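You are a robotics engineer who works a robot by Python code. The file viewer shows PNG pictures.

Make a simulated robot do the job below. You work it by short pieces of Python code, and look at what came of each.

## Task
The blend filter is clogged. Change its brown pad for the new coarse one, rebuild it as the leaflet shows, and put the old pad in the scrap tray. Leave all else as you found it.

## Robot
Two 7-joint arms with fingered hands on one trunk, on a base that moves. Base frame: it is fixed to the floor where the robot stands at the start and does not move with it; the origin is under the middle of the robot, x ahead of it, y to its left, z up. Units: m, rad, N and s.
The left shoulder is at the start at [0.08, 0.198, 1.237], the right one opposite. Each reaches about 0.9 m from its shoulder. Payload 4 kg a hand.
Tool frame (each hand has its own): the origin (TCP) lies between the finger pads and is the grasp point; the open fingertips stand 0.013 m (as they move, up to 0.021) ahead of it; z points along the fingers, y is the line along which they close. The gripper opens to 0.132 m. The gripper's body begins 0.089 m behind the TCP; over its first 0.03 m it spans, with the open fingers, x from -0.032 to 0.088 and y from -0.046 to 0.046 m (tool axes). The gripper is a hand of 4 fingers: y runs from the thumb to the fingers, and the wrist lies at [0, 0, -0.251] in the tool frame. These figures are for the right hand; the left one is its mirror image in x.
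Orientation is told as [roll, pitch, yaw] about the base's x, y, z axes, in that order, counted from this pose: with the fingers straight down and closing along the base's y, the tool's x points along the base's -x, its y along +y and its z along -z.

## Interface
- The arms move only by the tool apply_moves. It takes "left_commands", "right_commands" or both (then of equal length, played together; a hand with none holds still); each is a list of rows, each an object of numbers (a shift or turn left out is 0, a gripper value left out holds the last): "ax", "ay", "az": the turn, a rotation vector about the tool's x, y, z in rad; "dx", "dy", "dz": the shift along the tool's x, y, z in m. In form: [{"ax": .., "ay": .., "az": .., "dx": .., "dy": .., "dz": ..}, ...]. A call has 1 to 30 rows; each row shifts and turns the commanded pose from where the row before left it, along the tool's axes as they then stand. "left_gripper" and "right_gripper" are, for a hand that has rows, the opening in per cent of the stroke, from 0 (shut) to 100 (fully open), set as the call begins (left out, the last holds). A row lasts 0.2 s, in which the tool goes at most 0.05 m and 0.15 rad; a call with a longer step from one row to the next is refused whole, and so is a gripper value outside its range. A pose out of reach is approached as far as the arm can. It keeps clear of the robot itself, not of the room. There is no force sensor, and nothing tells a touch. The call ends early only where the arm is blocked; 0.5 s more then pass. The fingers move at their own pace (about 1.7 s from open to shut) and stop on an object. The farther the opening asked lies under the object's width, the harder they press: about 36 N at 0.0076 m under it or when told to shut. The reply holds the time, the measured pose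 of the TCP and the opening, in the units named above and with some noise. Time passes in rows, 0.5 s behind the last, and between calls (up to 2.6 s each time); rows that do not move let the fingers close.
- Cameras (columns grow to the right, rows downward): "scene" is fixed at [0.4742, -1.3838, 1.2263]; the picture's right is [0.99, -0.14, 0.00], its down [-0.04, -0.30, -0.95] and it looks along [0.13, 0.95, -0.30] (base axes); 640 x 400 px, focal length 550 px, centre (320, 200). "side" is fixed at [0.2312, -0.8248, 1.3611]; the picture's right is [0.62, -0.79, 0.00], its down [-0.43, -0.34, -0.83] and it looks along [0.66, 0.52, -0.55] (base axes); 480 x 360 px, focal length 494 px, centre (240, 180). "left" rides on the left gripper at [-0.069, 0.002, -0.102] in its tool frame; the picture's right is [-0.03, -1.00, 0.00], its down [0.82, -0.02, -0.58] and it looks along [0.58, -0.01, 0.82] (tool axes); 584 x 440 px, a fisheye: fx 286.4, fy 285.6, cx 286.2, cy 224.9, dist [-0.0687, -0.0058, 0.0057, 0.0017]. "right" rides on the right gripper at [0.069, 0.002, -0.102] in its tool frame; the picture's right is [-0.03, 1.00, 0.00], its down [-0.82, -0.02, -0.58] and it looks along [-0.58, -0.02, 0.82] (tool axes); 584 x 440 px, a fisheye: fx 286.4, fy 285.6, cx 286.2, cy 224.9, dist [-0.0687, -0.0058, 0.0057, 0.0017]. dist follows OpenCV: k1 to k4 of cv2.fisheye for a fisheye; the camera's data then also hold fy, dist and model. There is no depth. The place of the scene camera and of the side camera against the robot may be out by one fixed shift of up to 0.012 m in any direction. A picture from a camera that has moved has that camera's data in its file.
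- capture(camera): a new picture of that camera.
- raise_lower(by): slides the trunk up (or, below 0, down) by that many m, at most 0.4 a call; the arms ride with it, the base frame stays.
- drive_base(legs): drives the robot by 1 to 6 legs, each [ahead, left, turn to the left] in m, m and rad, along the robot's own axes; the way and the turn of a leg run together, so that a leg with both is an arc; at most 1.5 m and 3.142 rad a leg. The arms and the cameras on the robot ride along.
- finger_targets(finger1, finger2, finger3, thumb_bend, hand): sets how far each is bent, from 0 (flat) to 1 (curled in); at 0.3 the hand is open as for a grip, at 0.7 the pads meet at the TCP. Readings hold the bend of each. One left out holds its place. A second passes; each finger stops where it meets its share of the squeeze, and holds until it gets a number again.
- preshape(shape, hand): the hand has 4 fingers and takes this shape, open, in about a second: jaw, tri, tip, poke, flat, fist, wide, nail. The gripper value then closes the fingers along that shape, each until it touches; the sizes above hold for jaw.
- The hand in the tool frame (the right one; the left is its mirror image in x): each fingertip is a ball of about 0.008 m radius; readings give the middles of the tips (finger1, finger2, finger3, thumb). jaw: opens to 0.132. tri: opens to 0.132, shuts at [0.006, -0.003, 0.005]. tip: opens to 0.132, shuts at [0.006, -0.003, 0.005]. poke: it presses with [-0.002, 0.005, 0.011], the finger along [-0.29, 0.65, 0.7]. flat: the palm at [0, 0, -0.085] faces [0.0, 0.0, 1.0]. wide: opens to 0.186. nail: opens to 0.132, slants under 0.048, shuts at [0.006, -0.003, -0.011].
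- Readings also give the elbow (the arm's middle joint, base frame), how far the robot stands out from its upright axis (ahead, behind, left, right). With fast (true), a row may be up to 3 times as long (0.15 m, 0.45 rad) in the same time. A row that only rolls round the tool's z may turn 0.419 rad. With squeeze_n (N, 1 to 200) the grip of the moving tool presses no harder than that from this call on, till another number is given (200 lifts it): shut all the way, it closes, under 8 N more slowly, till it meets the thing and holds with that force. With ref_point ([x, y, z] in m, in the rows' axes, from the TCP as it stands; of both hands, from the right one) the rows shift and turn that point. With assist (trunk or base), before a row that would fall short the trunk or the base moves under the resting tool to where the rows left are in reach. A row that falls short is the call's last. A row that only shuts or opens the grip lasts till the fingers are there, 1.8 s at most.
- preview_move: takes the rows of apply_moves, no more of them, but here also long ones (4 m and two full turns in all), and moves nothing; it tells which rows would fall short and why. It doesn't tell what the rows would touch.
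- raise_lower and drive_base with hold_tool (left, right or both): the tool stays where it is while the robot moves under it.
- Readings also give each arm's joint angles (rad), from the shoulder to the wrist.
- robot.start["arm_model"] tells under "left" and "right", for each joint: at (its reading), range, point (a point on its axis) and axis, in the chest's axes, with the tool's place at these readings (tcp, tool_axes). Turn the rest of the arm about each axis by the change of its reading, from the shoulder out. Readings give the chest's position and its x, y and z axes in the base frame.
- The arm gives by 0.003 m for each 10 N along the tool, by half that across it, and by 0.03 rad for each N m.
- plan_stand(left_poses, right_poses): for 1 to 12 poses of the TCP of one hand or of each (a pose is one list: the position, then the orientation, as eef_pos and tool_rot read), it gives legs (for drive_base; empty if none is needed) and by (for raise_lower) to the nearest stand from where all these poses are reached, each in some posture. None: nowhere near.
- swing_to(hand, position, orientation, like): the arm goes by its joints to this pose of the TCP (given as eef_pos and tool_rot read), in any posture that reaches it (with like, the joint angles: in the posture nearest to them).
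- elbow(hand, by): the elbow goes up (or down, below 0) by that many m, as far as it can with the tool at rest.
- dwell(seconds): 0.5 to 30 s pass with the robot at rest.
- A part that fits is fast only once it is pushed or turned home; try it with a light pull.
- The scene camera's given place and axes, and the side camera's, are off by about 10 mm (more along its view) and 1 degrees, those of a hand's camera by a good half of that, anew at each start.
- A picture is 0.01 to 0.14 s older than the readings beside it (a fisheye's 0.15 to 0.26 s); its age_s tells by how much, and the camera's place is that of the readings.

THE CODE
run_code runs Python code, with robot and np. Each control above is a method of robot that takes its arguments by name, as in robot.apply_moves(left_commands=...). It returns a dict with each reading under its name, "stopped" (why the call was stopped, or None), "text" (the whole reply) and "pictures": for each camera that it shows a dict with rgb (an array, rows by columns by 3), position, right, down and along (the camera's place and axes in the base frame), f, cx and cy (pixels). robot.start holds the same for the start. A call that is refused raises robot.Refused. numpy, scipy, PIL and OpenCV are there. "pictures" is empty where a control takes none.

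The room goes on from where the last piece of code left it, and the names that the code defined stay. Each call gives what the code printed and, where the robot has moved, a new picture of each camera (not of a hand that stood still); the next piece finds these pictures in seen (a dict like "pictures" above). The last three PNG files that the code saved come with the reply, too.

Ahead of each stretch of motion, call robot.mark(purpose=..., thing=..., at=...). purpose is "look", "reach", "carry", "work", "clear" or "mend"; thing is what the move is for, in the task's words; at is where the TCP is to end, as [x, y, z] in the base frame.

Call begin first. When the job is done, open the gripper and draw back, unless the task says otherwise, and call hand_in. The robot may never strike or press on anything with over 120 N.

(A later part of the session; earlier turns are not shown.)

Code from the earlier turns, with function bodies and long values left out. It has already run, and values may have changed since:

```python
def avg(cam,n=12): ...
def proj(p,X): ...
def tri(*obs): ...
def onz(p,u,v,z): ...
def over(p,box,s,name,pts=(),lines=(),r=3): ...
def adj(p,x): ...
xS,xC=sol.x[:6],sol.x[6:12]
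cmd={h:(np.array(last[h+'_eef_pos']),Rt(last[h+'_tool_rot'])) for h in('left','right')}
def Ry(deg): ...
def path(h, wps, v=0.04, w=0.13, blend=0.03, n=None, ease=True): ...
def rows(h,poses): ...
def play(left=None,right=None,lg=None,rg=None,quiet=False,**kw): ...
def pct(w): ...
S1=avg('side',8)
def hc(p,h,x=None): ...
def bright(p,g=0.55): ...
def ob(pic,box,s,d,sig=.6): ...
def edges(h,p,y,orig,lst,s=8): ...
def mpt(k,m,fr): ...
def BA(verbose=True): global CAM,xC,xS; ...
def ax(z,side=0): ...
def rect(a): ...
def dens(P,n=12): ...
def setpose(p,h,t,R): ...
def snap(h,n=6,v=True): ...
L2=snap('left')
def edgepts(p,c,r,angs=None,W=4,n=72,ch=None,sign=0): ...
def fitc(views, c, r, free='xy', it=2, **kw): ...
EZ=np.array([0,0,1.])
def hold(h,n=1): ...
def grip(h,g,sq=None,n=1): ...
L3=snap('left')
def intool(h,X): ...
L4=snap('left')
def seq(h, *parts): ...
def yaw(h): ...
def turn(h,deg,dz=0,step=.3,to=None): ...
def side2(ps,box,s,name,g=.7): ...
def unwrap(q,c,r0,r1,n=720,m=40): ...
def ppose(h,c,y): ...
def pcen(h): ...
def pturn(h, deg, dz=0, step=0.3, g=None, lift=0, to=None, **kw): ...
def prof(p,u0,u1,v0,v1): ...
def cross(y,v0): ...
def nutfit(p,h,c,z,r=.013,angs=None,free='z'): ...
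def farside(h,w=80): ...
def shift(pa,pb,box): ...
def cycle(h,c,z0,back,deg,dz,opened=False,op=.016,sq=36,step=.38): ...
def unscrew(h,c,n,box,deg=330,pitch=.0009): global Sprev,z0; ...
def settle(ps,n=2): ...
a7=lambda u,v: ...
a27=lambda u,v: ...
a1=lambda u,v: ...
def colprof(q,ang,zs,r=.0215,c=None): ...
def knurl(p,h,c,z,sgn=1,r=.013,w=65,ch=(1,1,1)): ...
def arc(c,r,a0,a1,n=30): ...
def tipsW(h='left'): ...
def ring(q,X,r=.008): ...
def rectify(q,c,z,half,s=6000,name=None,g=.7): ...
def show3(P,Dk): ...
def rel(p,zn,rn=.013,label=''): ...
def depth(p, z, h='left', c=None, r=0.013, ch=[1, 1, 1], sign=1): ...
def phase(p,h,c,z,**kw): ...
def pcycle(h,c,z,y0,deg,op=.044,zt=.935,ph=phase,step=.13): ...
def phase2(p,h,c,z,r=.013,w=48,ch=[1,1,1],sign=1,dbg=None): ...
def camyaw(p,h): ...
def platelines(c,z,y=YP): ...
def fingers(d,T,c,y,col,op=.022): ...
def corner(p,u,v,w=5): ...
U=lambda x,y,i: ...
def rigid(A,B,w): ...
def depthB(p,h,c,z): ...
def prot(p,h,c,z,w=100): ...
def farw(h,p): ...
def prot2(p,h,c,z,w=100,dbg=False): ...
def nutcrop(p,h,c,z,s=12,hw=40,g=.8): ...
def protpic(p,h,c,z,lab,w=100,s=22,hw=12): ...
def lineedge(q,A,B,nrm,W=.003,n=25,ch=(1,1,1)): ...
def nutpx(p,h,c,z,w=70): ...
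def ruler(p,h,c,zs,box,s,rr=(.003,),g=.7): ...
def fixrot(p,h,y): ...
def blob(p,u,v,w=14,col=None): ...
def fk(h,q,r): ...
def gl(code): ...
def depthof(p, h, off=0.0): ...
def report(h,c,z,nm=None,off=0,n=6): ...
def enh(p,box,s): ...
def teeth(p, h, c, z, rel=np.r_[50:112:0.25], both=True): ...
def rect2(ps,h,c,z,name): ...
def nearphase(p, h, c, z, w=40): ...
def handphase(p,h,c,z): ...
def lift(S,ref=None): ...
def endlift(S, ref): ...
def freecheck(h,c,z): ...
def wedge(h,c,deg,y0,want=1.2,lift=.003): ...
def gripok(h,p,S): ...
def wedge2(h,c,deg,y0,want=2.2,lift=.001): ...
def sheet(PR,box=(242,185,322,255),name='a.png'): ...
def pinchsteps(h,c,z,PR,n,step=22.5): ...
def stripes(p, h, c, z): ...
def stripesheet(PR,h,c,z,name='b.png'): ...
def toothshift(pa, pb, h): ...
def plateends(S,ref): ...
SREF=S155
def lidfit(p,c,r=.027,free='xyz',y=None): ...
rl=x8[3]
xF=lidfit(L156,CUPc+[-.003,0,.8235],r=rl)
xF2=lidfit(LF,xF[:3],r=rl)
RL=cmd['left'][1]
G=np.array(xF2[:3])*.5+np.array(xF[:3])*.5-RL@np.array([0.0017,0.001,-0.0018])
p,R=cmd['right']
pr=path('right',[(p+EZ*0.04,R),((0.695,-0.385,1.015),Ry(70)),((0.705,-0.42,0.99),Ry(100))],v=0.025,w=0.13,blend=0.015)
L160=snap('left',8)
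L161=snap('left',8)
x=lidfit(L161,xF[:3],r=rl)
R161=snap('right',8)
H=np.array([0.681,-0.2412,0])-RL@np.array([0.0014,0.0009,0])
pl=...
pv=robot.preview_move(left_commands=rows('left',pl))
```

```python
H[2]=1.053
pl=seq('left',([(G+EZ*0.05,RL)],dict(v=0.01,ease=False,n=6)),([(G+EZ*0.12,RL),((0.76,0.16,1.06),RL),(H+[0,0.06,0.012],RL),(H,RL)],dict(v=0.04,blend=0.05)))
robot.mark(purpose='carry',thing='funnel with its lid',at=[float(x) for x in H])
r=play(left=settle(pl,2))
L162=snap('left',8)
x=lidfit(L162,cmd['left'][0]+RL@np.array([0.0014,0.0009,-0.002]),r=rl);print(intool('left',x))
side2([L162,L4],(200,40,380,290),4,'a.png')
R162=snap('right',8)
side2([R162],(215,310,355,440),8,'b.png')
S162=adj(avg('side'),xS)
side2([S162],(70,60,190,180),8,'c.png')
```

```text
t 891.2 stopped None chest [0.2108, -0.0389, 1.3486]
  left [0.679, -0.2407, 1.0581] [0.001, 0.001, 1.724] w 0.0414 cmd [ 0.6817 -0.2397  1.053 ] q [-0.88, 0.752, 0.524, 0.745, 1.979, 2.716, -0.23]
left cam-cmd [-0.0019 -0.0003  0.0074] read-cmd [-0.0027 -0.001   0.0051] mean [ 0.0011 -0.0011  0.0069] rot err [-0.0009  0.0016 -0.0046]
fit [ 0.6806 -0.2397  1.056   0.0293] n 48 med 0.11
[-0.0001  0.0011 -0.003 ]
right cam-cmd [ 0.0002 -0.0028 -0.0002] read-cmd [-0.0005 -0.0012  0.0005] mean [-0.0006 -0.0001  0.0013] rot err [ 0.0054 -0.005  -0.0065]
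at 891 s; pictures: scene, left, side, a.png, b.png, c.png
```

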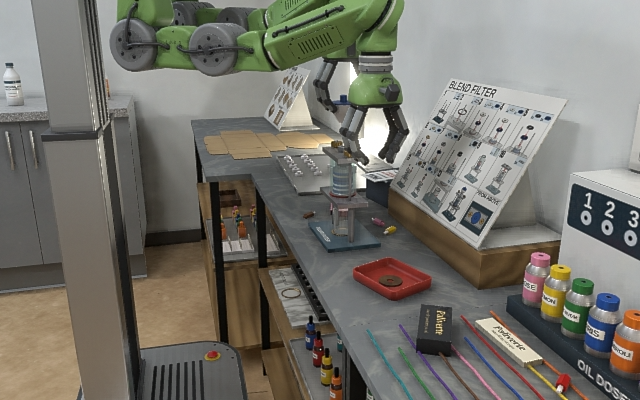

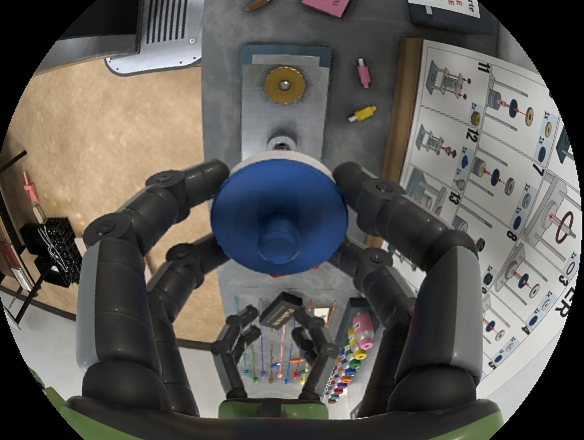

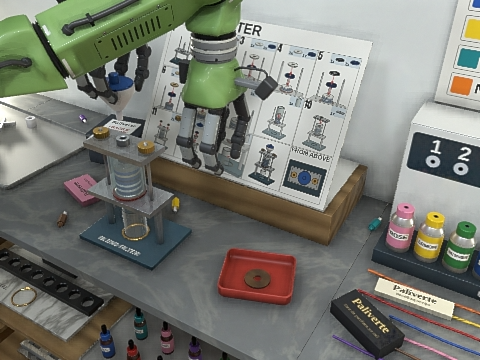

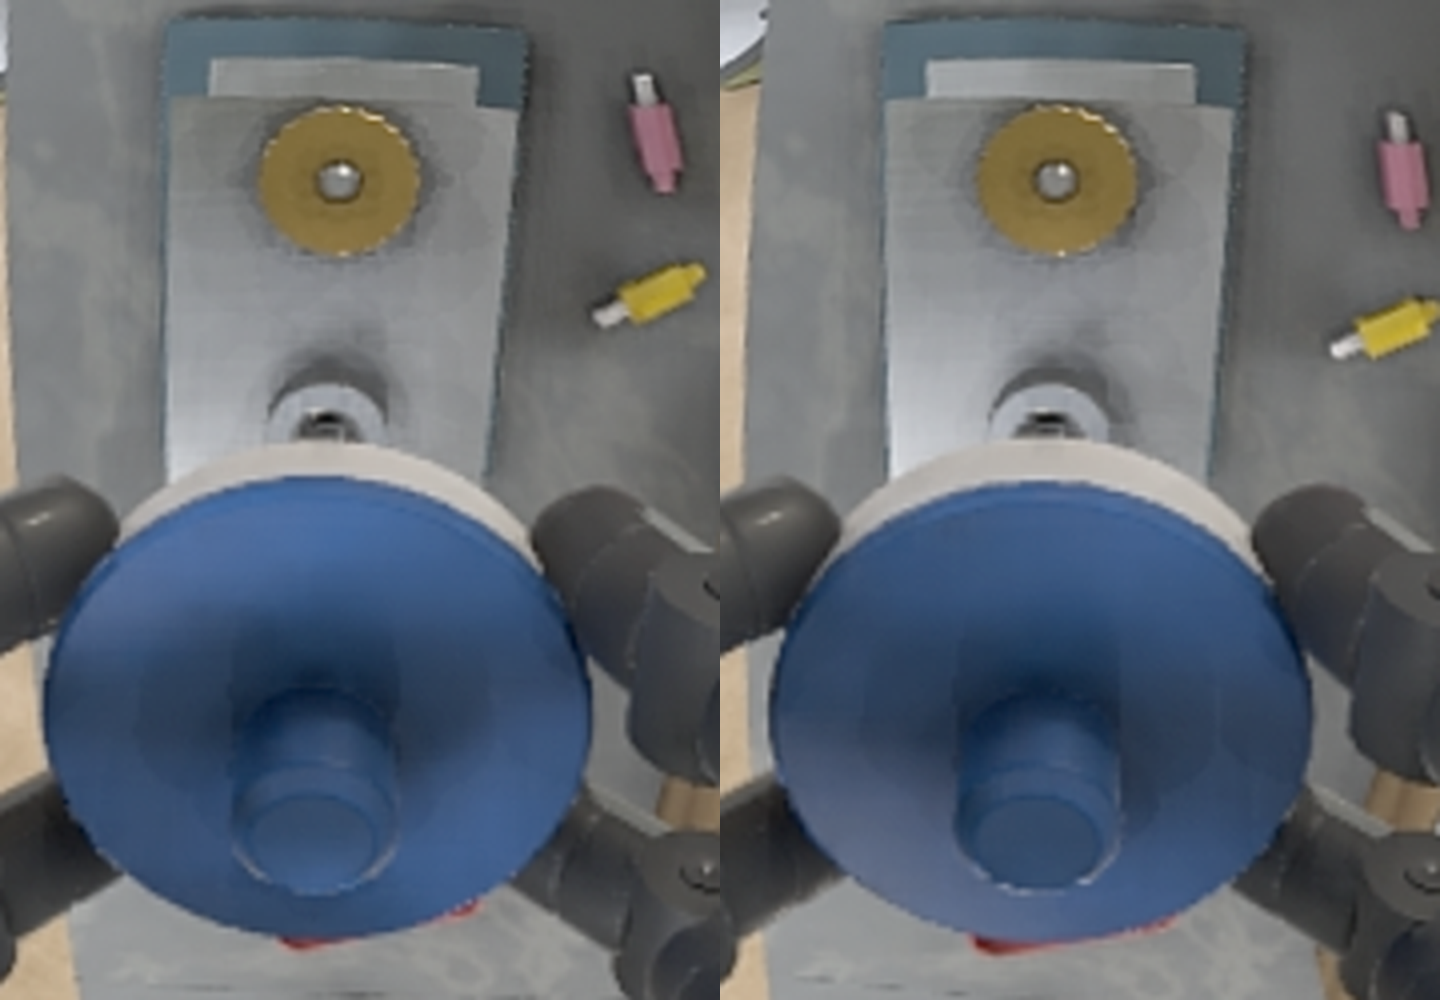

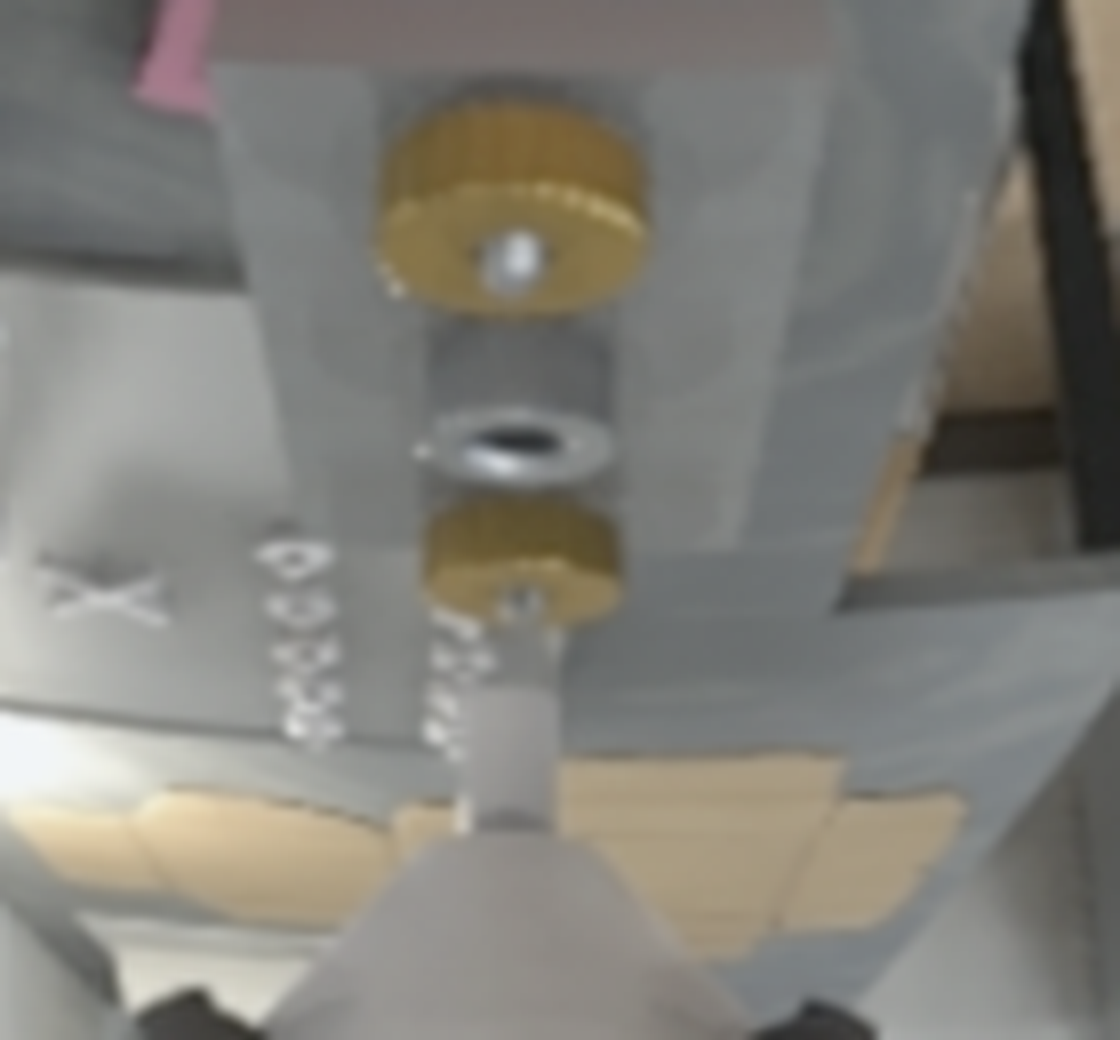

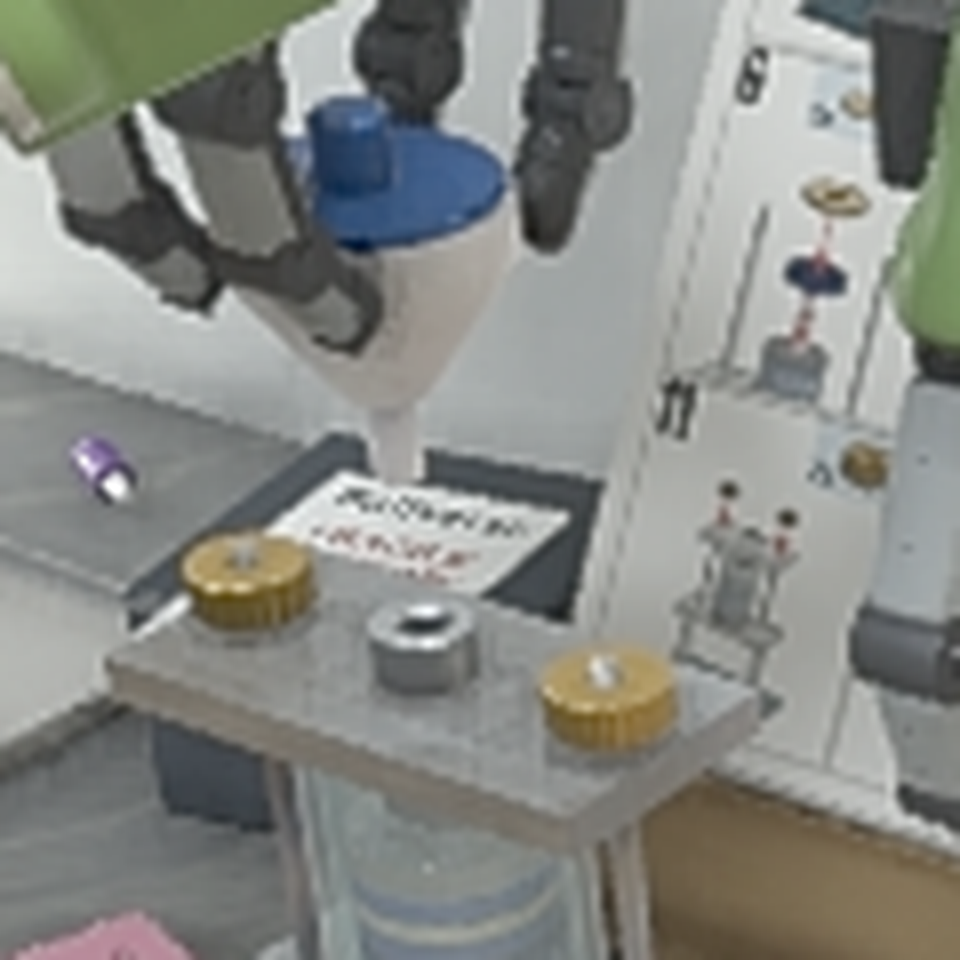

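```python
for nm,Lx in (('L4',L4),('L3',L3),('L162',L162)):
    c=Lx['cmd']
    x=lidfit(Lx,c+RL@np.array([0.0014,0.0009,-0.002]),r=rl);print(nm,RL.T@(x[:3]-c))
S162=adj(avg('side',24),xS)
im=over(bright(S162,.8),(100,95,145,150),20,None);im.save('a.png')
R162=snap('right',16)
im=over(bright(R162,.8),(255,350,305,440),12,None);im.save('b.png')
```

```text
fit [ 0.671  -0.2377  1.0626  0.0293] n 48 med 0.15
L4 [ 0.0007  0.0007 -0.0026]
fit [ 0.6712 -0.2387  1.0098  0.0293] n 48 med 0.09
L3 [ 0.0017  0.0007 -0.0018]
fit [ 0.6806 -0.2397  1.056   0.0293] n 48 med 0.11
L162 [-0.0001  0.0011 -0.003 ]
right cam-cmd [ 0.0002 -0.0028 -0.0002] read-cmd [-0.0005 -0.0012  0.0005] mean [-0.0006 -0.0004  0.0011] rot err [ 0.0054 -0.005  -0.0065]
at 891 s; pictures: a.png, b.png
```

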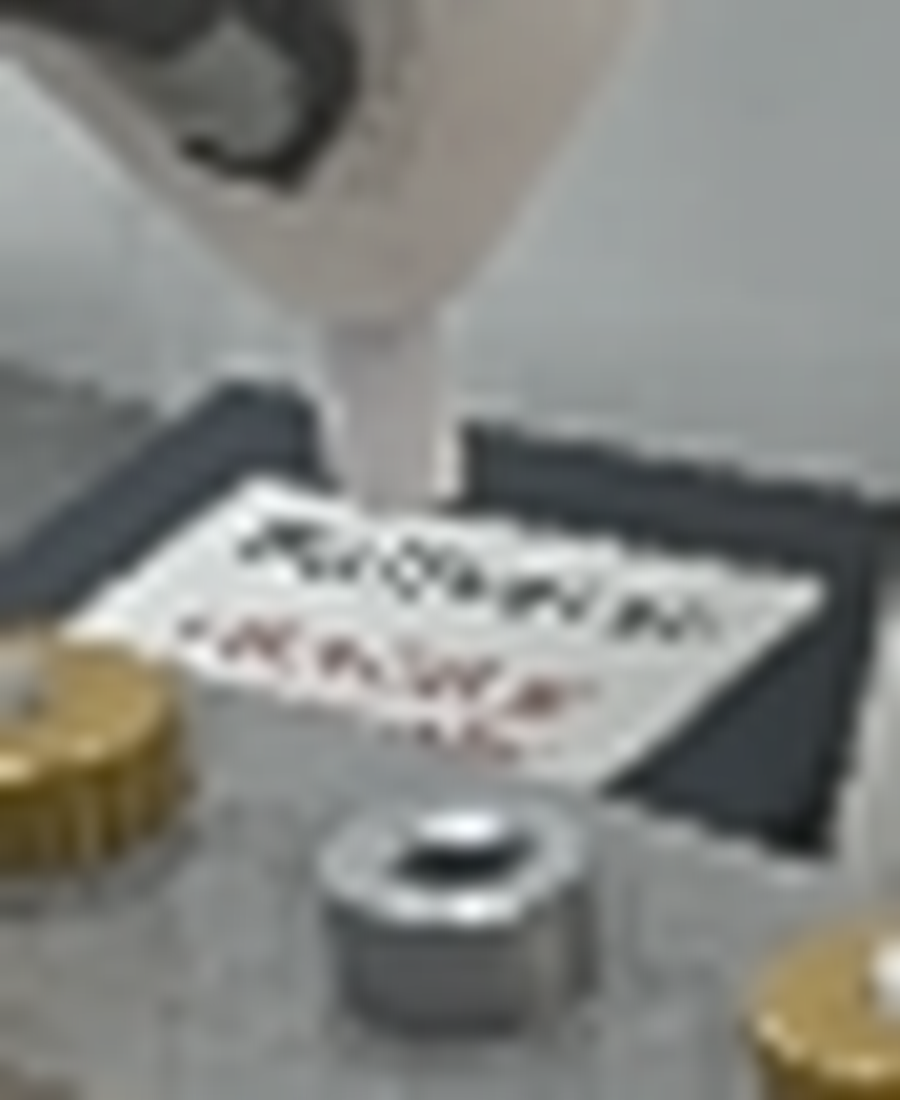

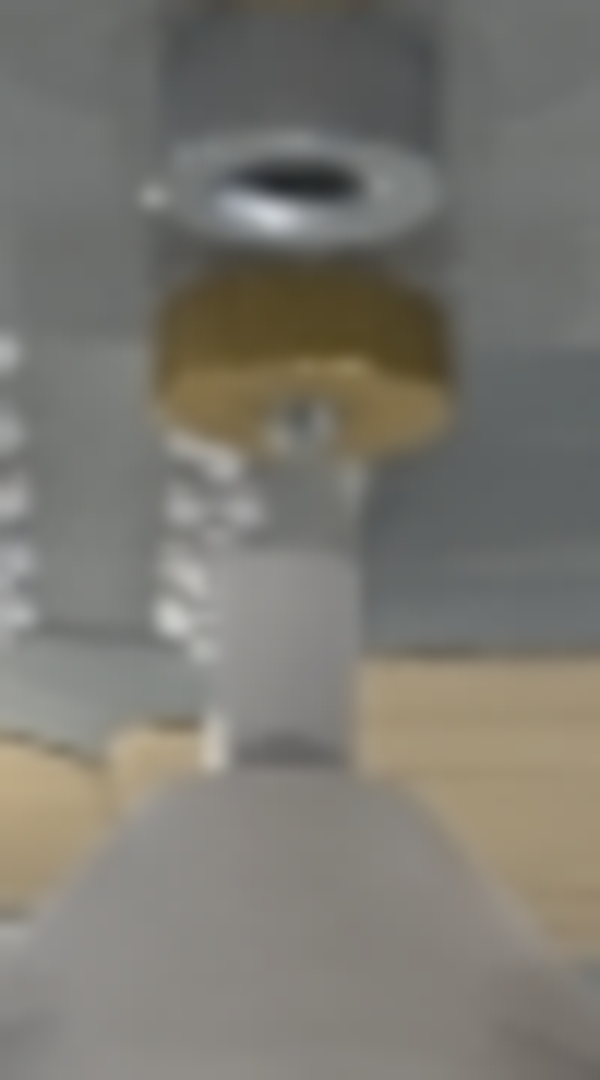

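```python
q=hc(R162,'right')
fs=lambda u,v:(100+u/20-.5,95+v/20-.5)
fr=lambda u,v:(255+u/12-.5,350+v/12-.5)
Cc,e=tri((S162,*fs(456,860)),(q,*fr(295,187)));print('collar',Cc,e)
Ct,e=tri((S162,*fs(397,485)),(q,*fr(291,560)));print('tip',Ct,e)
Cn,e=tri((S162,*fs(380,305)),(q,*fr(289,770)));print('neck',Cn,e)
print(Ct-Cc,Cn-Cc)
# lateral only
for p,a,b in ((S162,fs(456,860),fs(397,485)),(q,fr(295,187),fr(291,560))):
    for dz in(.025,.03,.035):
        X=onz(p,*a,Cc[2]);print(dz,proj(p,X+EZ*dz)[0],b)
for nm,Lx in (('L4',L4),('L162',L162)):
    c=Lx['cmd'];qq=hc(Lx,'left')
    n0=np.array([*(c[:2]+[-0.0075,0.047]),c[2]-0.0896])
    x=fitc([(qq,None)],n0,.013,'xyz',ch=[1,0,-1],sign=-1,it=4,W=6);print(nm,'nut',RL.T@(x[:3]-c))
    x=fitc([(qq,99+np.r_[-70:71:5.])],np.array([*(c[:2]+[0,-0.001]),c[2]-0.088]),.011,'xy',W=2,it=3);print(nm,'collar',RL.T@(x[:3]-c))
```

```text
collar [ 0.6795 -0.2396  0.9684] [0.0003, 0.0003]
tip [ 0.6795 -0.2386  1.0015] [0.001, 0.001]
neck [ 0.6793 -0.2398  1.0187] [0.0001, 0.0001]
[-0.      0.0011  0.0331] [-0.0002 -0.0001  0.0503]
0.025 [120.4419 123.8711] (119.35, 118.75)
0.03 [120.0622 121.0913] (119.35, 118.75)
0.035 [119.6799 118.2924] (119.35, 118.75)
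0.025 [278.7353 388.6601] (278.75, 396.1666666666667)
0.03 [278.6677 393.5128] (278.75, 396.1666666666667)
0.035 [278.6009 398.4035] (278.75, 396.1666666666667)
fit [ 0.6605 -0.1906  0.9711  0.013 ] n 72 med 0.1
L4 nut [-0.0474  0.0037  0.0889]
fit [ 0.6709 -0.237   0.972   0.011 ] n 29 med 0.13
L4 collar [0.     0.0007 0.088 ]
fit [ 0.674  -0.1931  0.9647  0.013 ] n 72 med 0.09
L162 nut [-0.0472  0.0002  0.0883]
fit [ 0.6805 -0.2401  0.965   0.011 ] n 29 med 0.11
L162 collar [0.0002 0.0012 0.088 ]
at 891 s; pictures: none, as the robot has not moved
```

```python
H2=H+[0.0001,-0.0004,0]
at=lambda z:np.array([H2[0],H2[1],z])
pl=seq('left',([(at(1.025),RL)],dict(v=0.009,ease=False,n=4)),([(at(1.011),RL)],dict(v=0.003,ease=False)))
robot.mark(purpose='carry',thing='funnel with its lid',at=[float(x) for x in at(1.0015)])
r=play(left=settle(pl,1))
L163=snap('left',8)
x=lidfit(L163,cmd['left'][0]+RL@np.array([0.0,0.0009,-0.003]),r=rl);print(intool('left',x))
side2([L163,L3],(200,40,380,290),4,'a.png')
R163=snap('right',8)
side2([R163],(215,310,355,440),8,'b.png')
S163=adj(avg('side'),xS)
side2([S163],(70,60,190,180),8,'c.png')
print(shift(SREF,S163,(80,215,195,275)))
```

```text
t 893.3 stopped None chest [0.2109, -0.04, 1.352]
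  left [0.6811, -0.242, 1.0171] [0.004, 0.0, 1.72] w 0.0414 cmd [ 0.6818 -0.2401  1.011 ] q [-0.878, 0.731, 0.415, 0.801, 2.129, 2.539, -0.084]
left cam-cmd [-0.0006  0.0018  0.0066] read-cmd [-0.0007 -0.0019  0.0061] mean [ 0.0011 -0.0011  0.0067] rot err [-0.0019  0.0028 -0.0072]
fit [ 0.6805 -0.2405  1.0141  0.0293] n 48 med 0.11
[ 0.0002  0.0013 -0.0031]
right cam-cmd [ 0.0002 -0.0031 -0.0002] read-cmd [-0.0004 -0.001   0.0012] mean [-0.0005 -0.0007  0.001 ] rot err [ 0.0055 -0.0051 -0.0065]
[0.0124 0.0101]
at 893 s; pictures: scene, left, side, a.png, b.png, c.png
```

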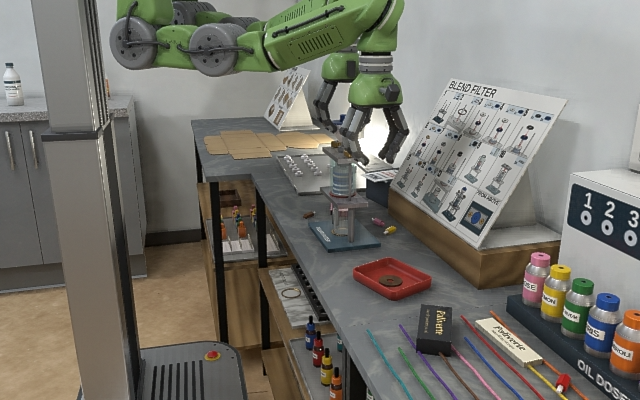

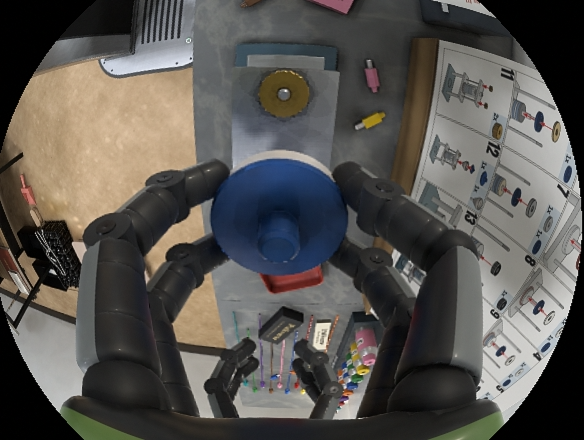

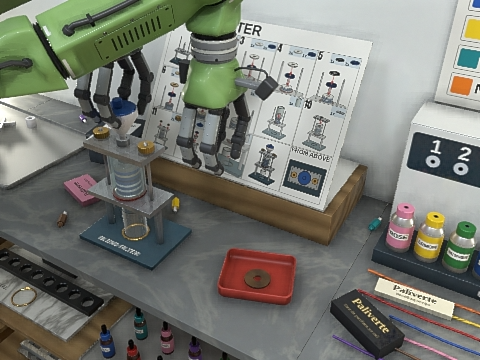

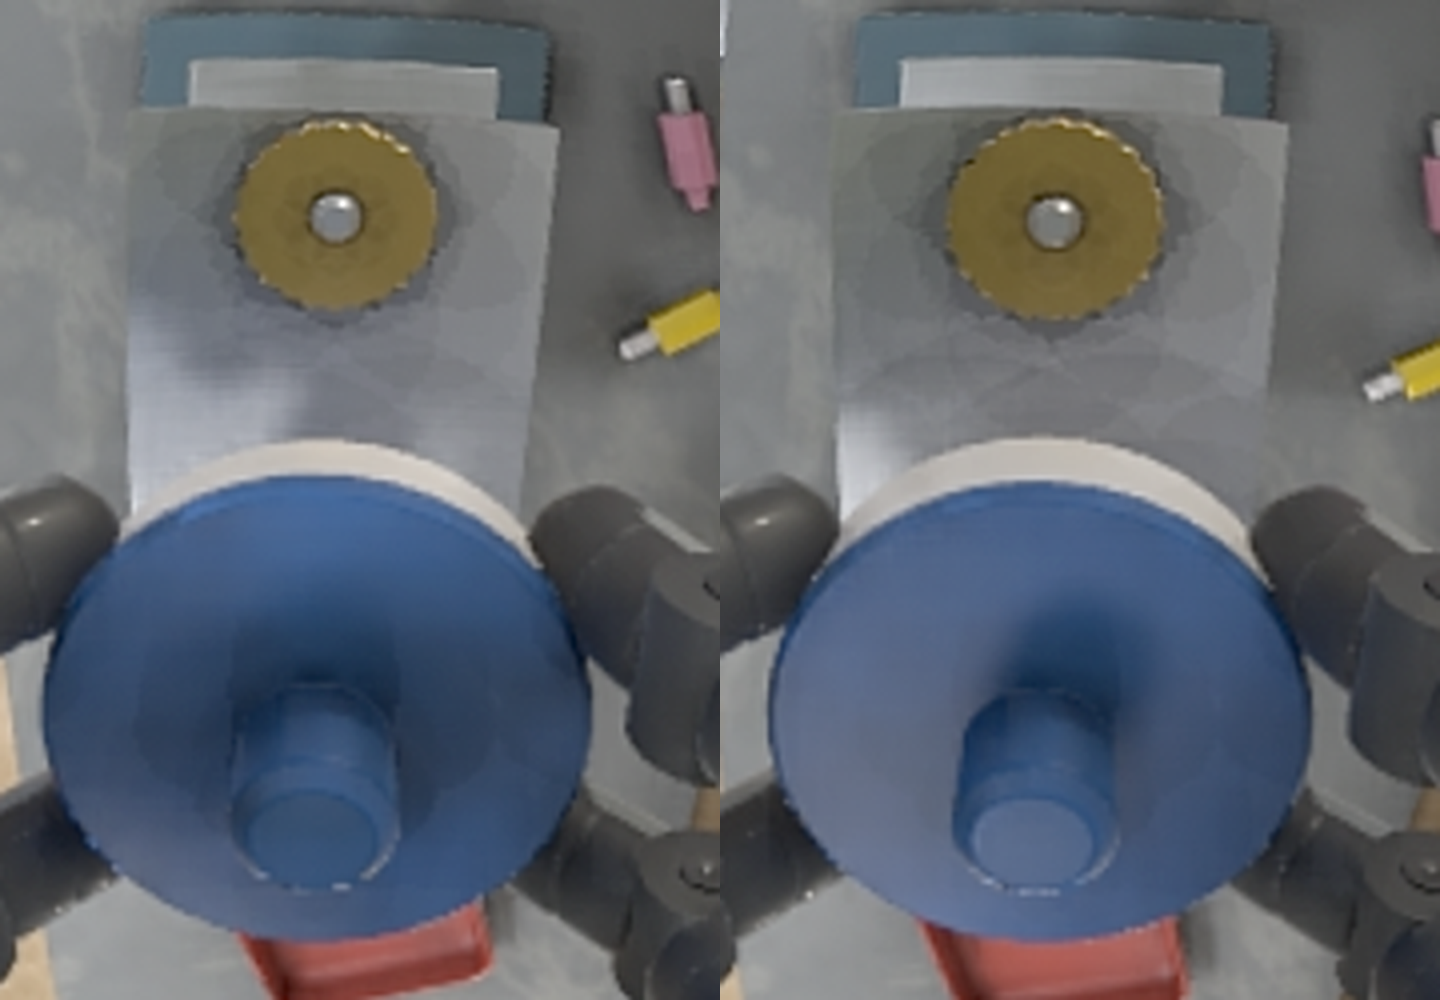

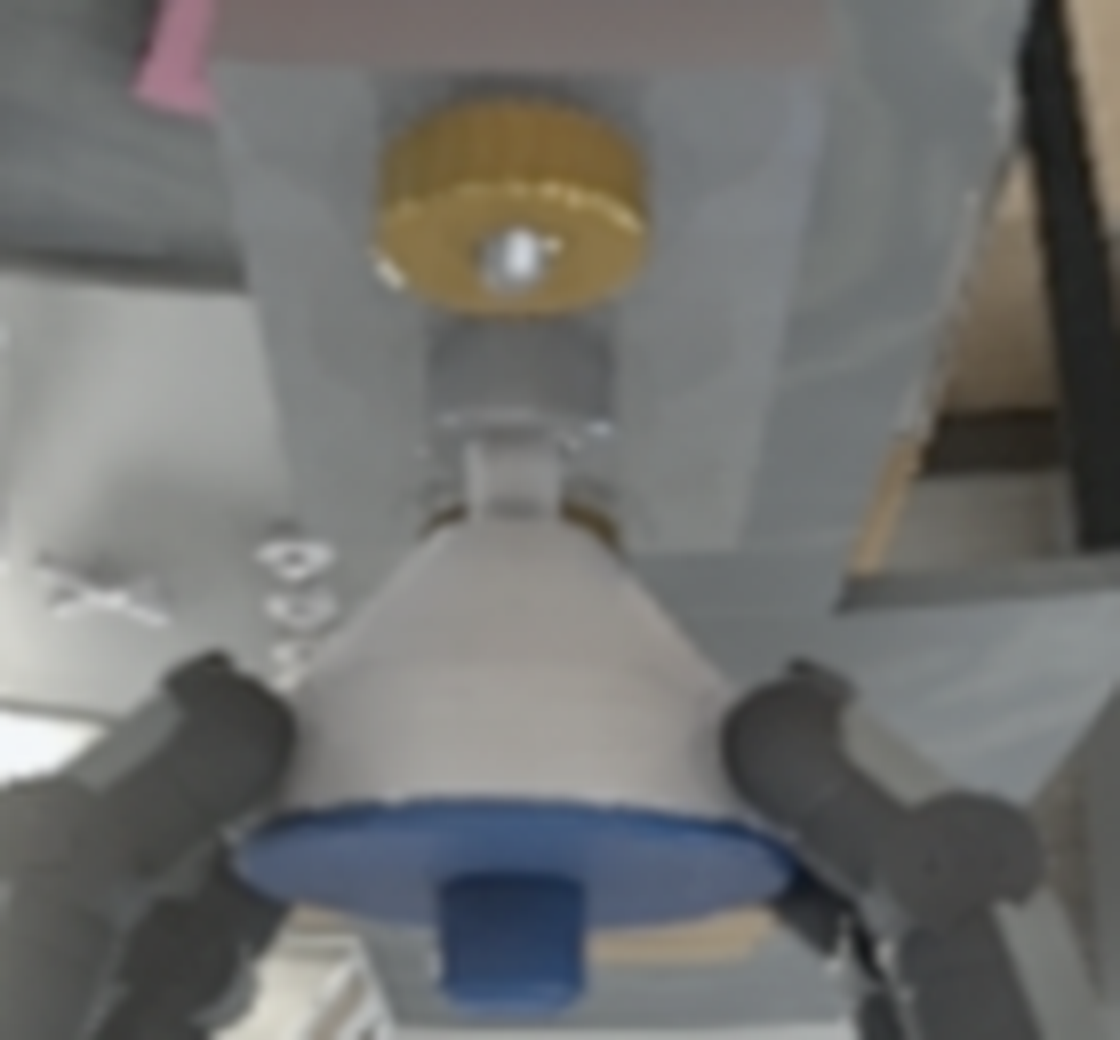

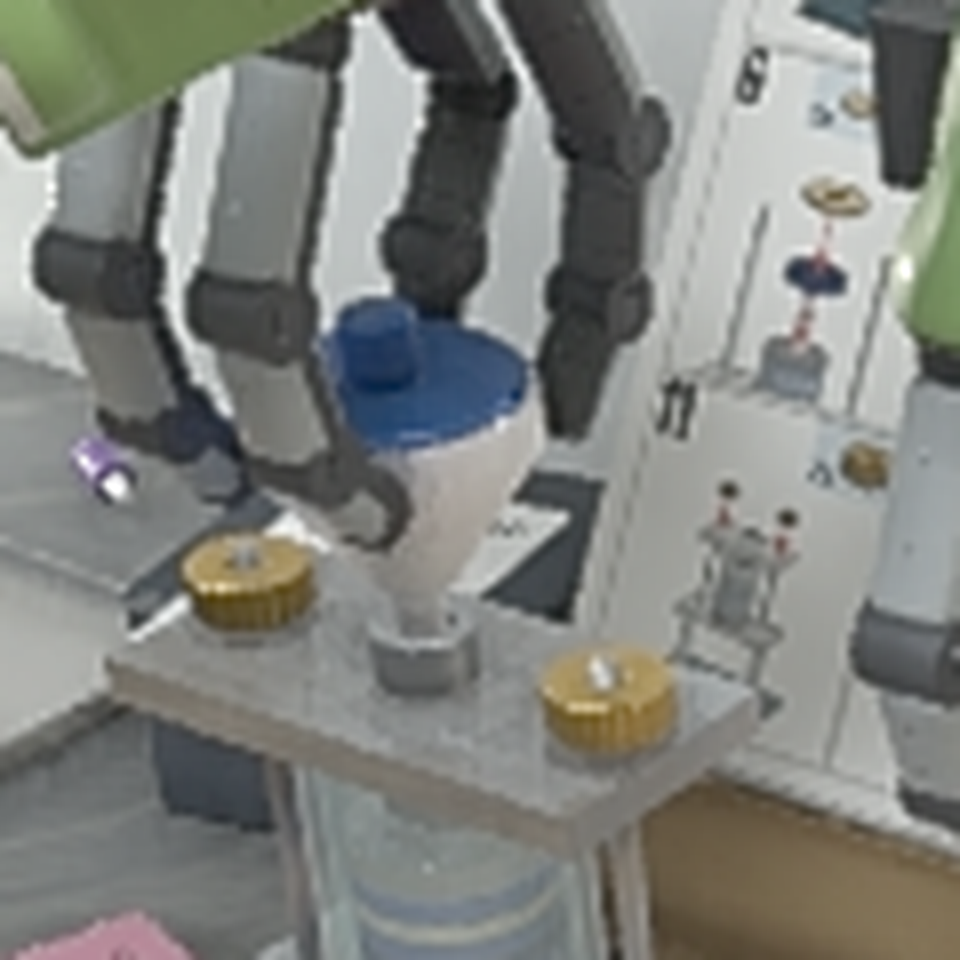

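```python
pl=path('left',[(at(1.0003),RL)],v=0.003,ease=False)
robot.mark(purpose='carry',thing='funnel with its lid',at=[float(x) for x in at(1.0003)])
r=play(left=settle(pl,1))
L164=snap('left',8)
x=lidfit(L164,cmd['left'][0]+RL@np.array([0.0,0.0009,-0.003]),r=rl);print(intool('left',x))
for nm,Lx in (('L3',L3),('L163',L163),('L164',L164)):
    c=Lx['cmd'];qq=hc(Lx,'left')
    n0=np.array([0.674,-0.1931,0.9647]) if nm!='L3' else np.array([0.6605,-0.1906,0.9711])
    xn=fitc([(qq,None)],n0,.013,'xyz',ch=[1,0,-1],sign=-1,it=4,W=6);xl=lidfit(Lx,c+RL@np.array([0.0,0.0009,-0.003]),r=rl);print(nm,'lid-nut',xl[:3]-xn[:3])
side2([L164,L3],(200,40,380,290),4,'a.png')
R164=snap('right',8)
side2([R164],(215,310,355,440),8,'b.png')
S164=adj(avg('side'),xS)
side2([S164,S1],(70,60,190,180),6,'c.png')
print(shift(SREF,S164,(80,215,195,275)))
```

```text
t 894.4 stopped None chest [0.2109, -0.0401, 1.352]
  left [0.6811, -0.2411, 1.0064] [0.005, 0.002, 1.723] w 0.0417 cmd [ 0.6818 -0.2401  1.0003] q [-0.878, 0.73, 0.386, 0.817, 2.159, 2.503, -0.054]
left cam-cmd [-0.0019 -0.0004  0.0075] read-cmd [-0.0007 -0.001   0.0061] mean [ 0.0011 -0.001   0.0067] rot err [-0.0026  0.0052 -0.0055]
fit [ 0.6806 -0.241   1.003   0.0293] n 48 med 0.09
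[ 0.0007  0.0013 -0.0027]
fit [ 0.6606 -0.19    0.9705  0.013 ] n 72 med 0.08
fit [ 0.6712 -0.2387  1.0098  0.0293] n 48 med 0.09
L3 lid-nut [ 0.0106 -0.0487  0.0393]
fit [ 0.6741 -0.1937  0.9628  0.013 ] n 72 med 0.08
fit [ 0.6805 -0.2405  1.0141  0.0293] n 48 med 0.11
L163 lid-nut [ 0.0064 -0.0468  0.0513]
fit [ 0.6742 -0.1936  0.9633  0.013 ] n 72 med 0.1
fit [ 0.6806 -0.241   1.003   0.0293] n 48 med 0.09
L164 lid-nut [ 0.0065 -0.0474  0.0398]
right cam-cmd [ 0.0002 -0.0032 -0.0003] read-cmd [-0.0003 -0.001   0.0012] mean [-0.0004 -0.001   0.0008] rot err [ 0.0055 -0.0051 -0.0065]
[0.0064 0.0121]
at 894 s; pictures: scene, left, side, a.png, b.png, c.png
```

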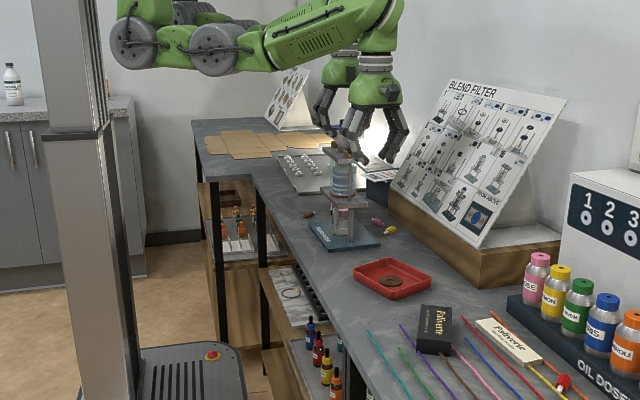

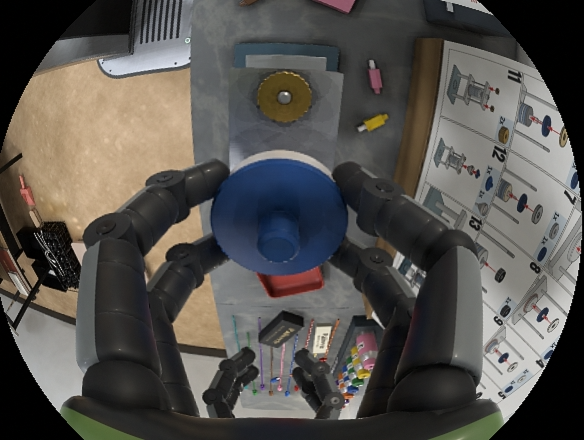

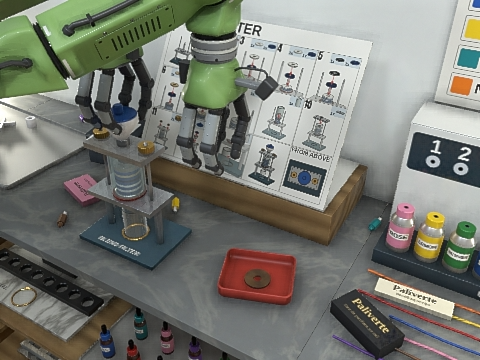

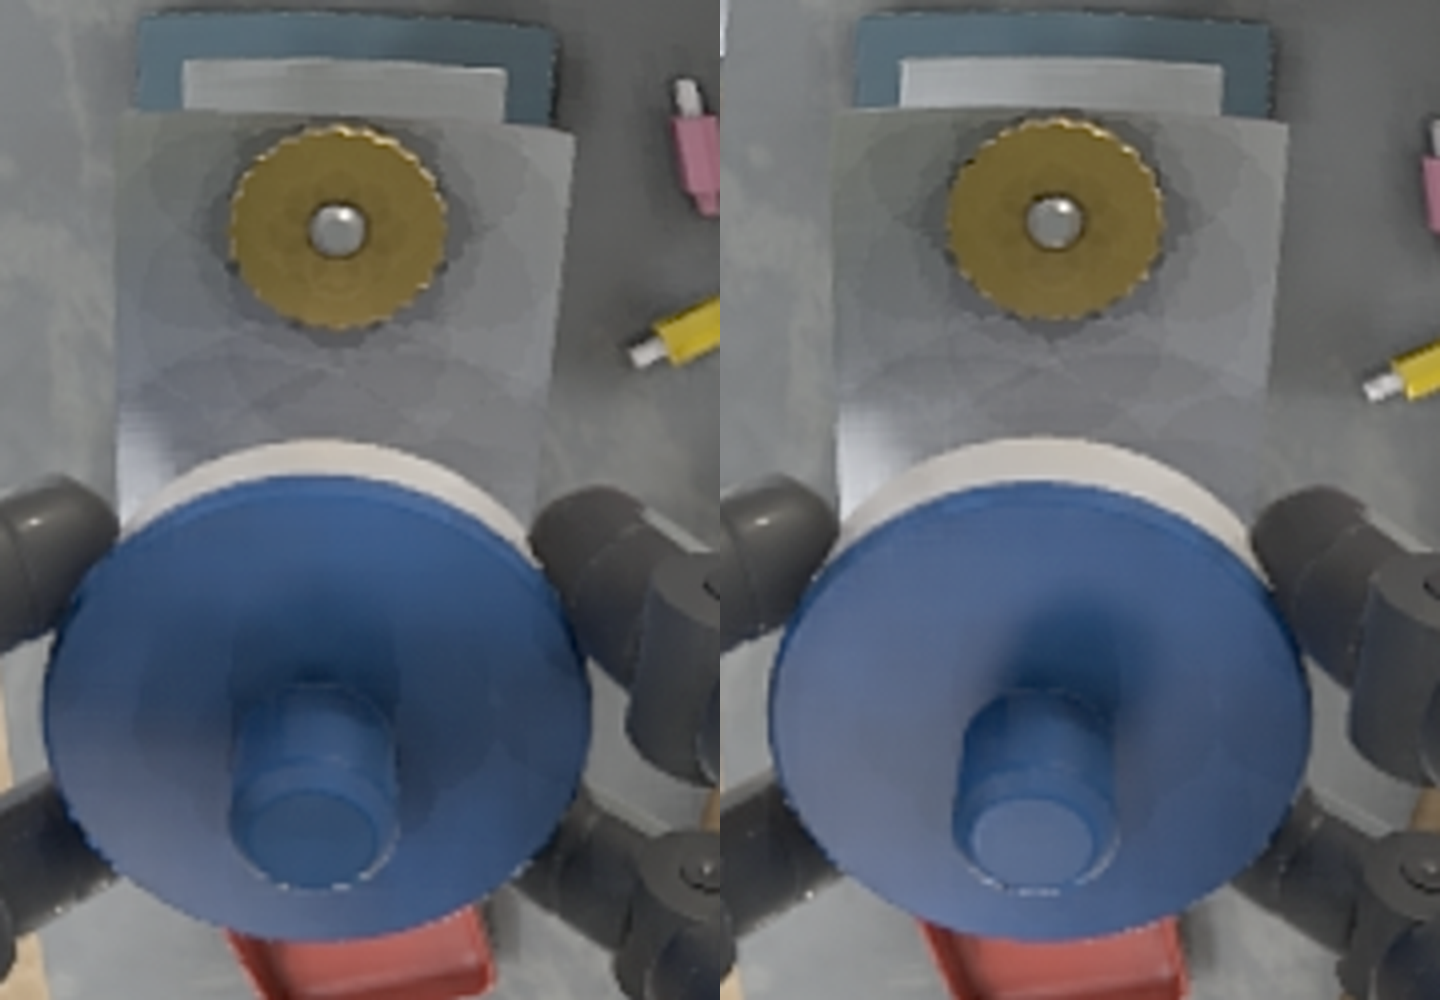

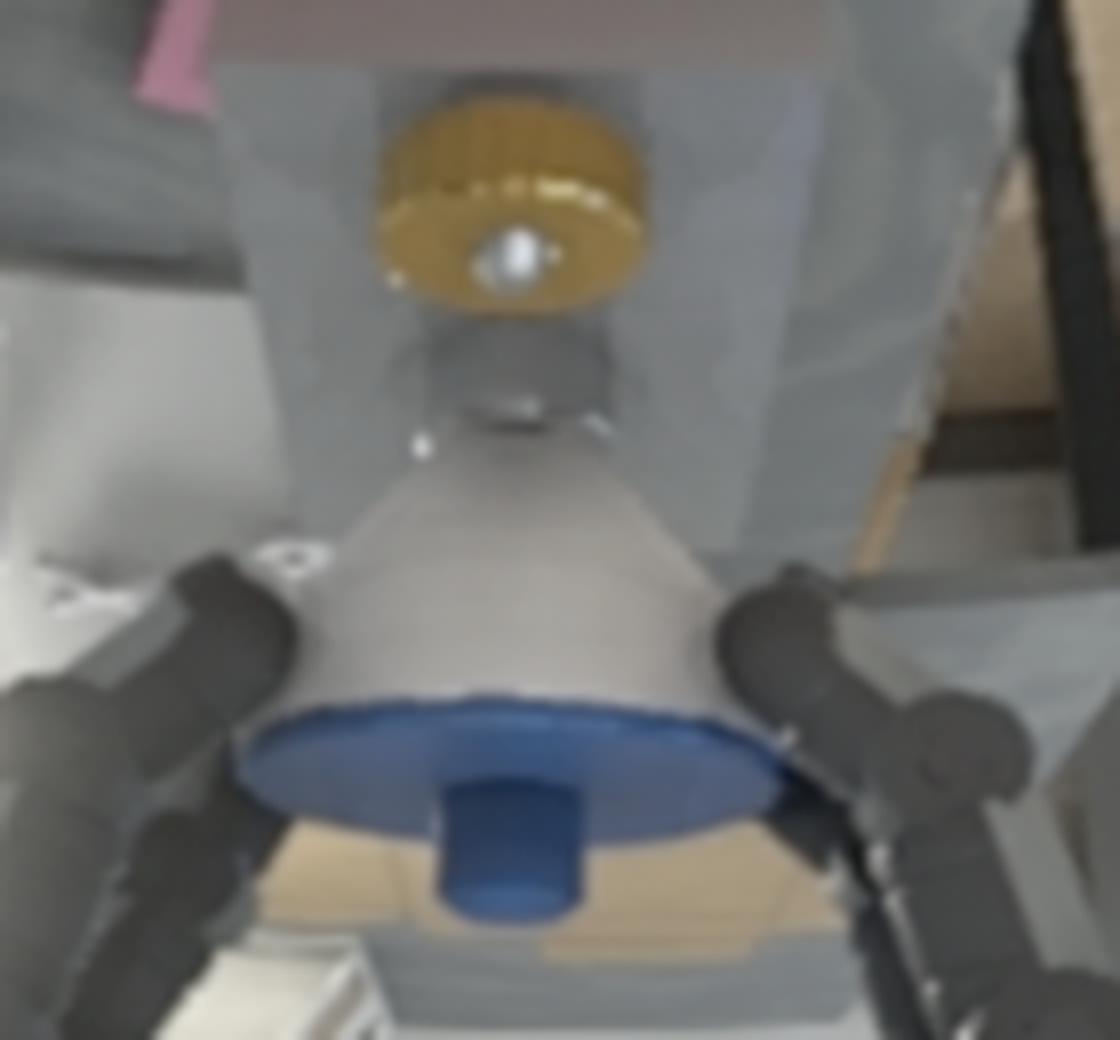

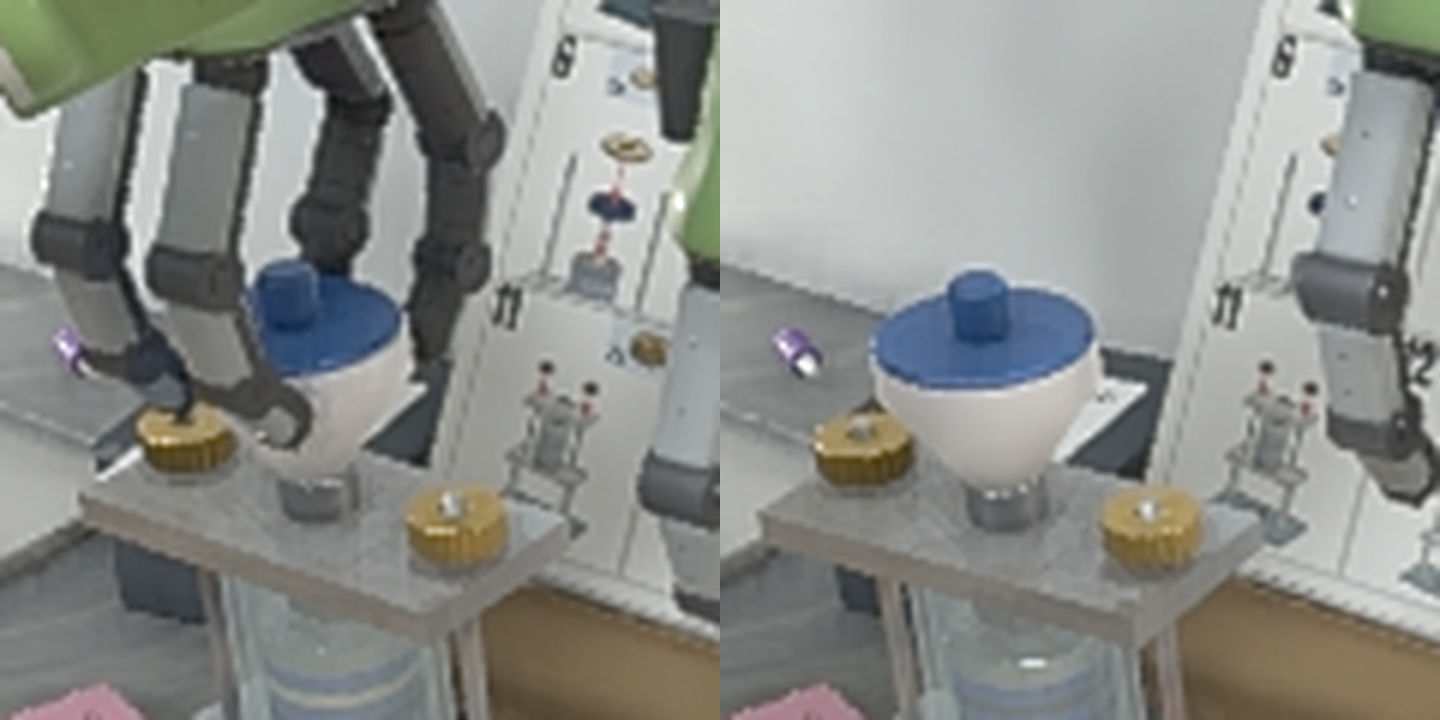

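```python
robot.mark(purpose='clear',thing='funnel with its lid',at=[float(x) for x in at(1.065)])
r=grip('left',pct(0.074))
if min(abs(t[1]) for t in r['left_fingertips'])>0.04:
    r=play(left=settle(path('left',[(at(1.065),RL)],v=0.014),1))
L165=snap('left',10)
for nm,Lx in (('L2',L2),('L165',L165)):
    c=Lx['cmd'];qq=hc(Lx,'left')
    n0=np.array([0.674,-0.1931,0.9647]) if nm!='L2' else np.array([0.6605,-0.1906,0.9711])
    l0=np.array([0.6806,-0.241,1.003]) if nm!='L2' else np.array([0.6712,-0.2387,1.0098])
    xn=fitc([(qq,None)],n0,.013,'xyz',ch=[1,0,-1],sign=-1,it=4,W=6);xl=lidfit(Lx,l0,r=rl);print(nm,'lid-nut',xl[:3]-xn[:3],np.linalg.norm(xl[:2]-xn[:2]))
side2([L165,L2],(200,40,380,290),4,'a.png')
R165=snap('right',8)
side2([R165],(205,215,365,440),5,'b.png')
S165=adj(avg('side',20),xS)
side2([S165,S1],(70,90,200,280),6,'c.png')
print(shift(SREF,S165,(80,215,195,275)))
```

```text
t 895.8 stopped None chest [0.2111, -0.0398, 1.352]
  left [0.6809, -0.2407, 1.0062] [0.003, 0.0, 1.723] w 0.0725 cmd [ 0.6818 -0.2401  1.0003] q [-0.88, 0.728, 0.386, 0.817, 2.157, 2.501, -0.054]
  tips [[-0.0184, 0.045, 0.0057], [0.0183, 0.0455, 0.0052], [0.0178, -0.0445, 0.005], [-0.0193, -0.044, 0.0057]] bend [0.48, 0.48, 0.48, 0.48]
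t 897.6 stopped None chest [0.2111, -0.0398, 1.352]
  left [0.6797, -0.2413, 1.0728] [0.003, 0.0, 1.723] w 0.0726 cmd [ 0.6818 -0.2401  1.065 ] q [-0.88, 0.747, 0.588, 0.684, 1.983, 2.712, -0.227]
left cam-cmd [-0.0022  0.0007  0.0082] read-cmd [-0.0021 -0.0012  0.0078] mean [ 0.0004 -0.001   0.0069] rot err [-0.0004  0.0022 -0.0059]
fit [ 0.6613 -0.1902  0.9707  0.013 ] n 72 med 0.08
fit [ 0.672  -0.2386  1.0084  0.0293] n 48 med 0.11
L2 lid-nut [ 0.0107 -0.0485  0.0376] 0.049651538158625
fit [ 0.6737 -0.1942  0.9654  0.013 ] n 72 med 0.1
fit [ 0.68   -0.2414  1.0037  0.0293] n 48 med 0.08
L165 lid-nut [ 0.0063 -0.0472  0.0383] 0.04758831872200124
right cam-cmd [ 0.0003 -0.0029 -0.0003] read-cmd [-0.0002 -0.0008  0.0012] mean [-0.0003 -0.0012  0.0006] rot err [ 0.0063 -0.0043 -0.0065]
[0.0089 0.0117]
at 898 s; pictures: scene, left, side, a.png, b.png, c.png
```

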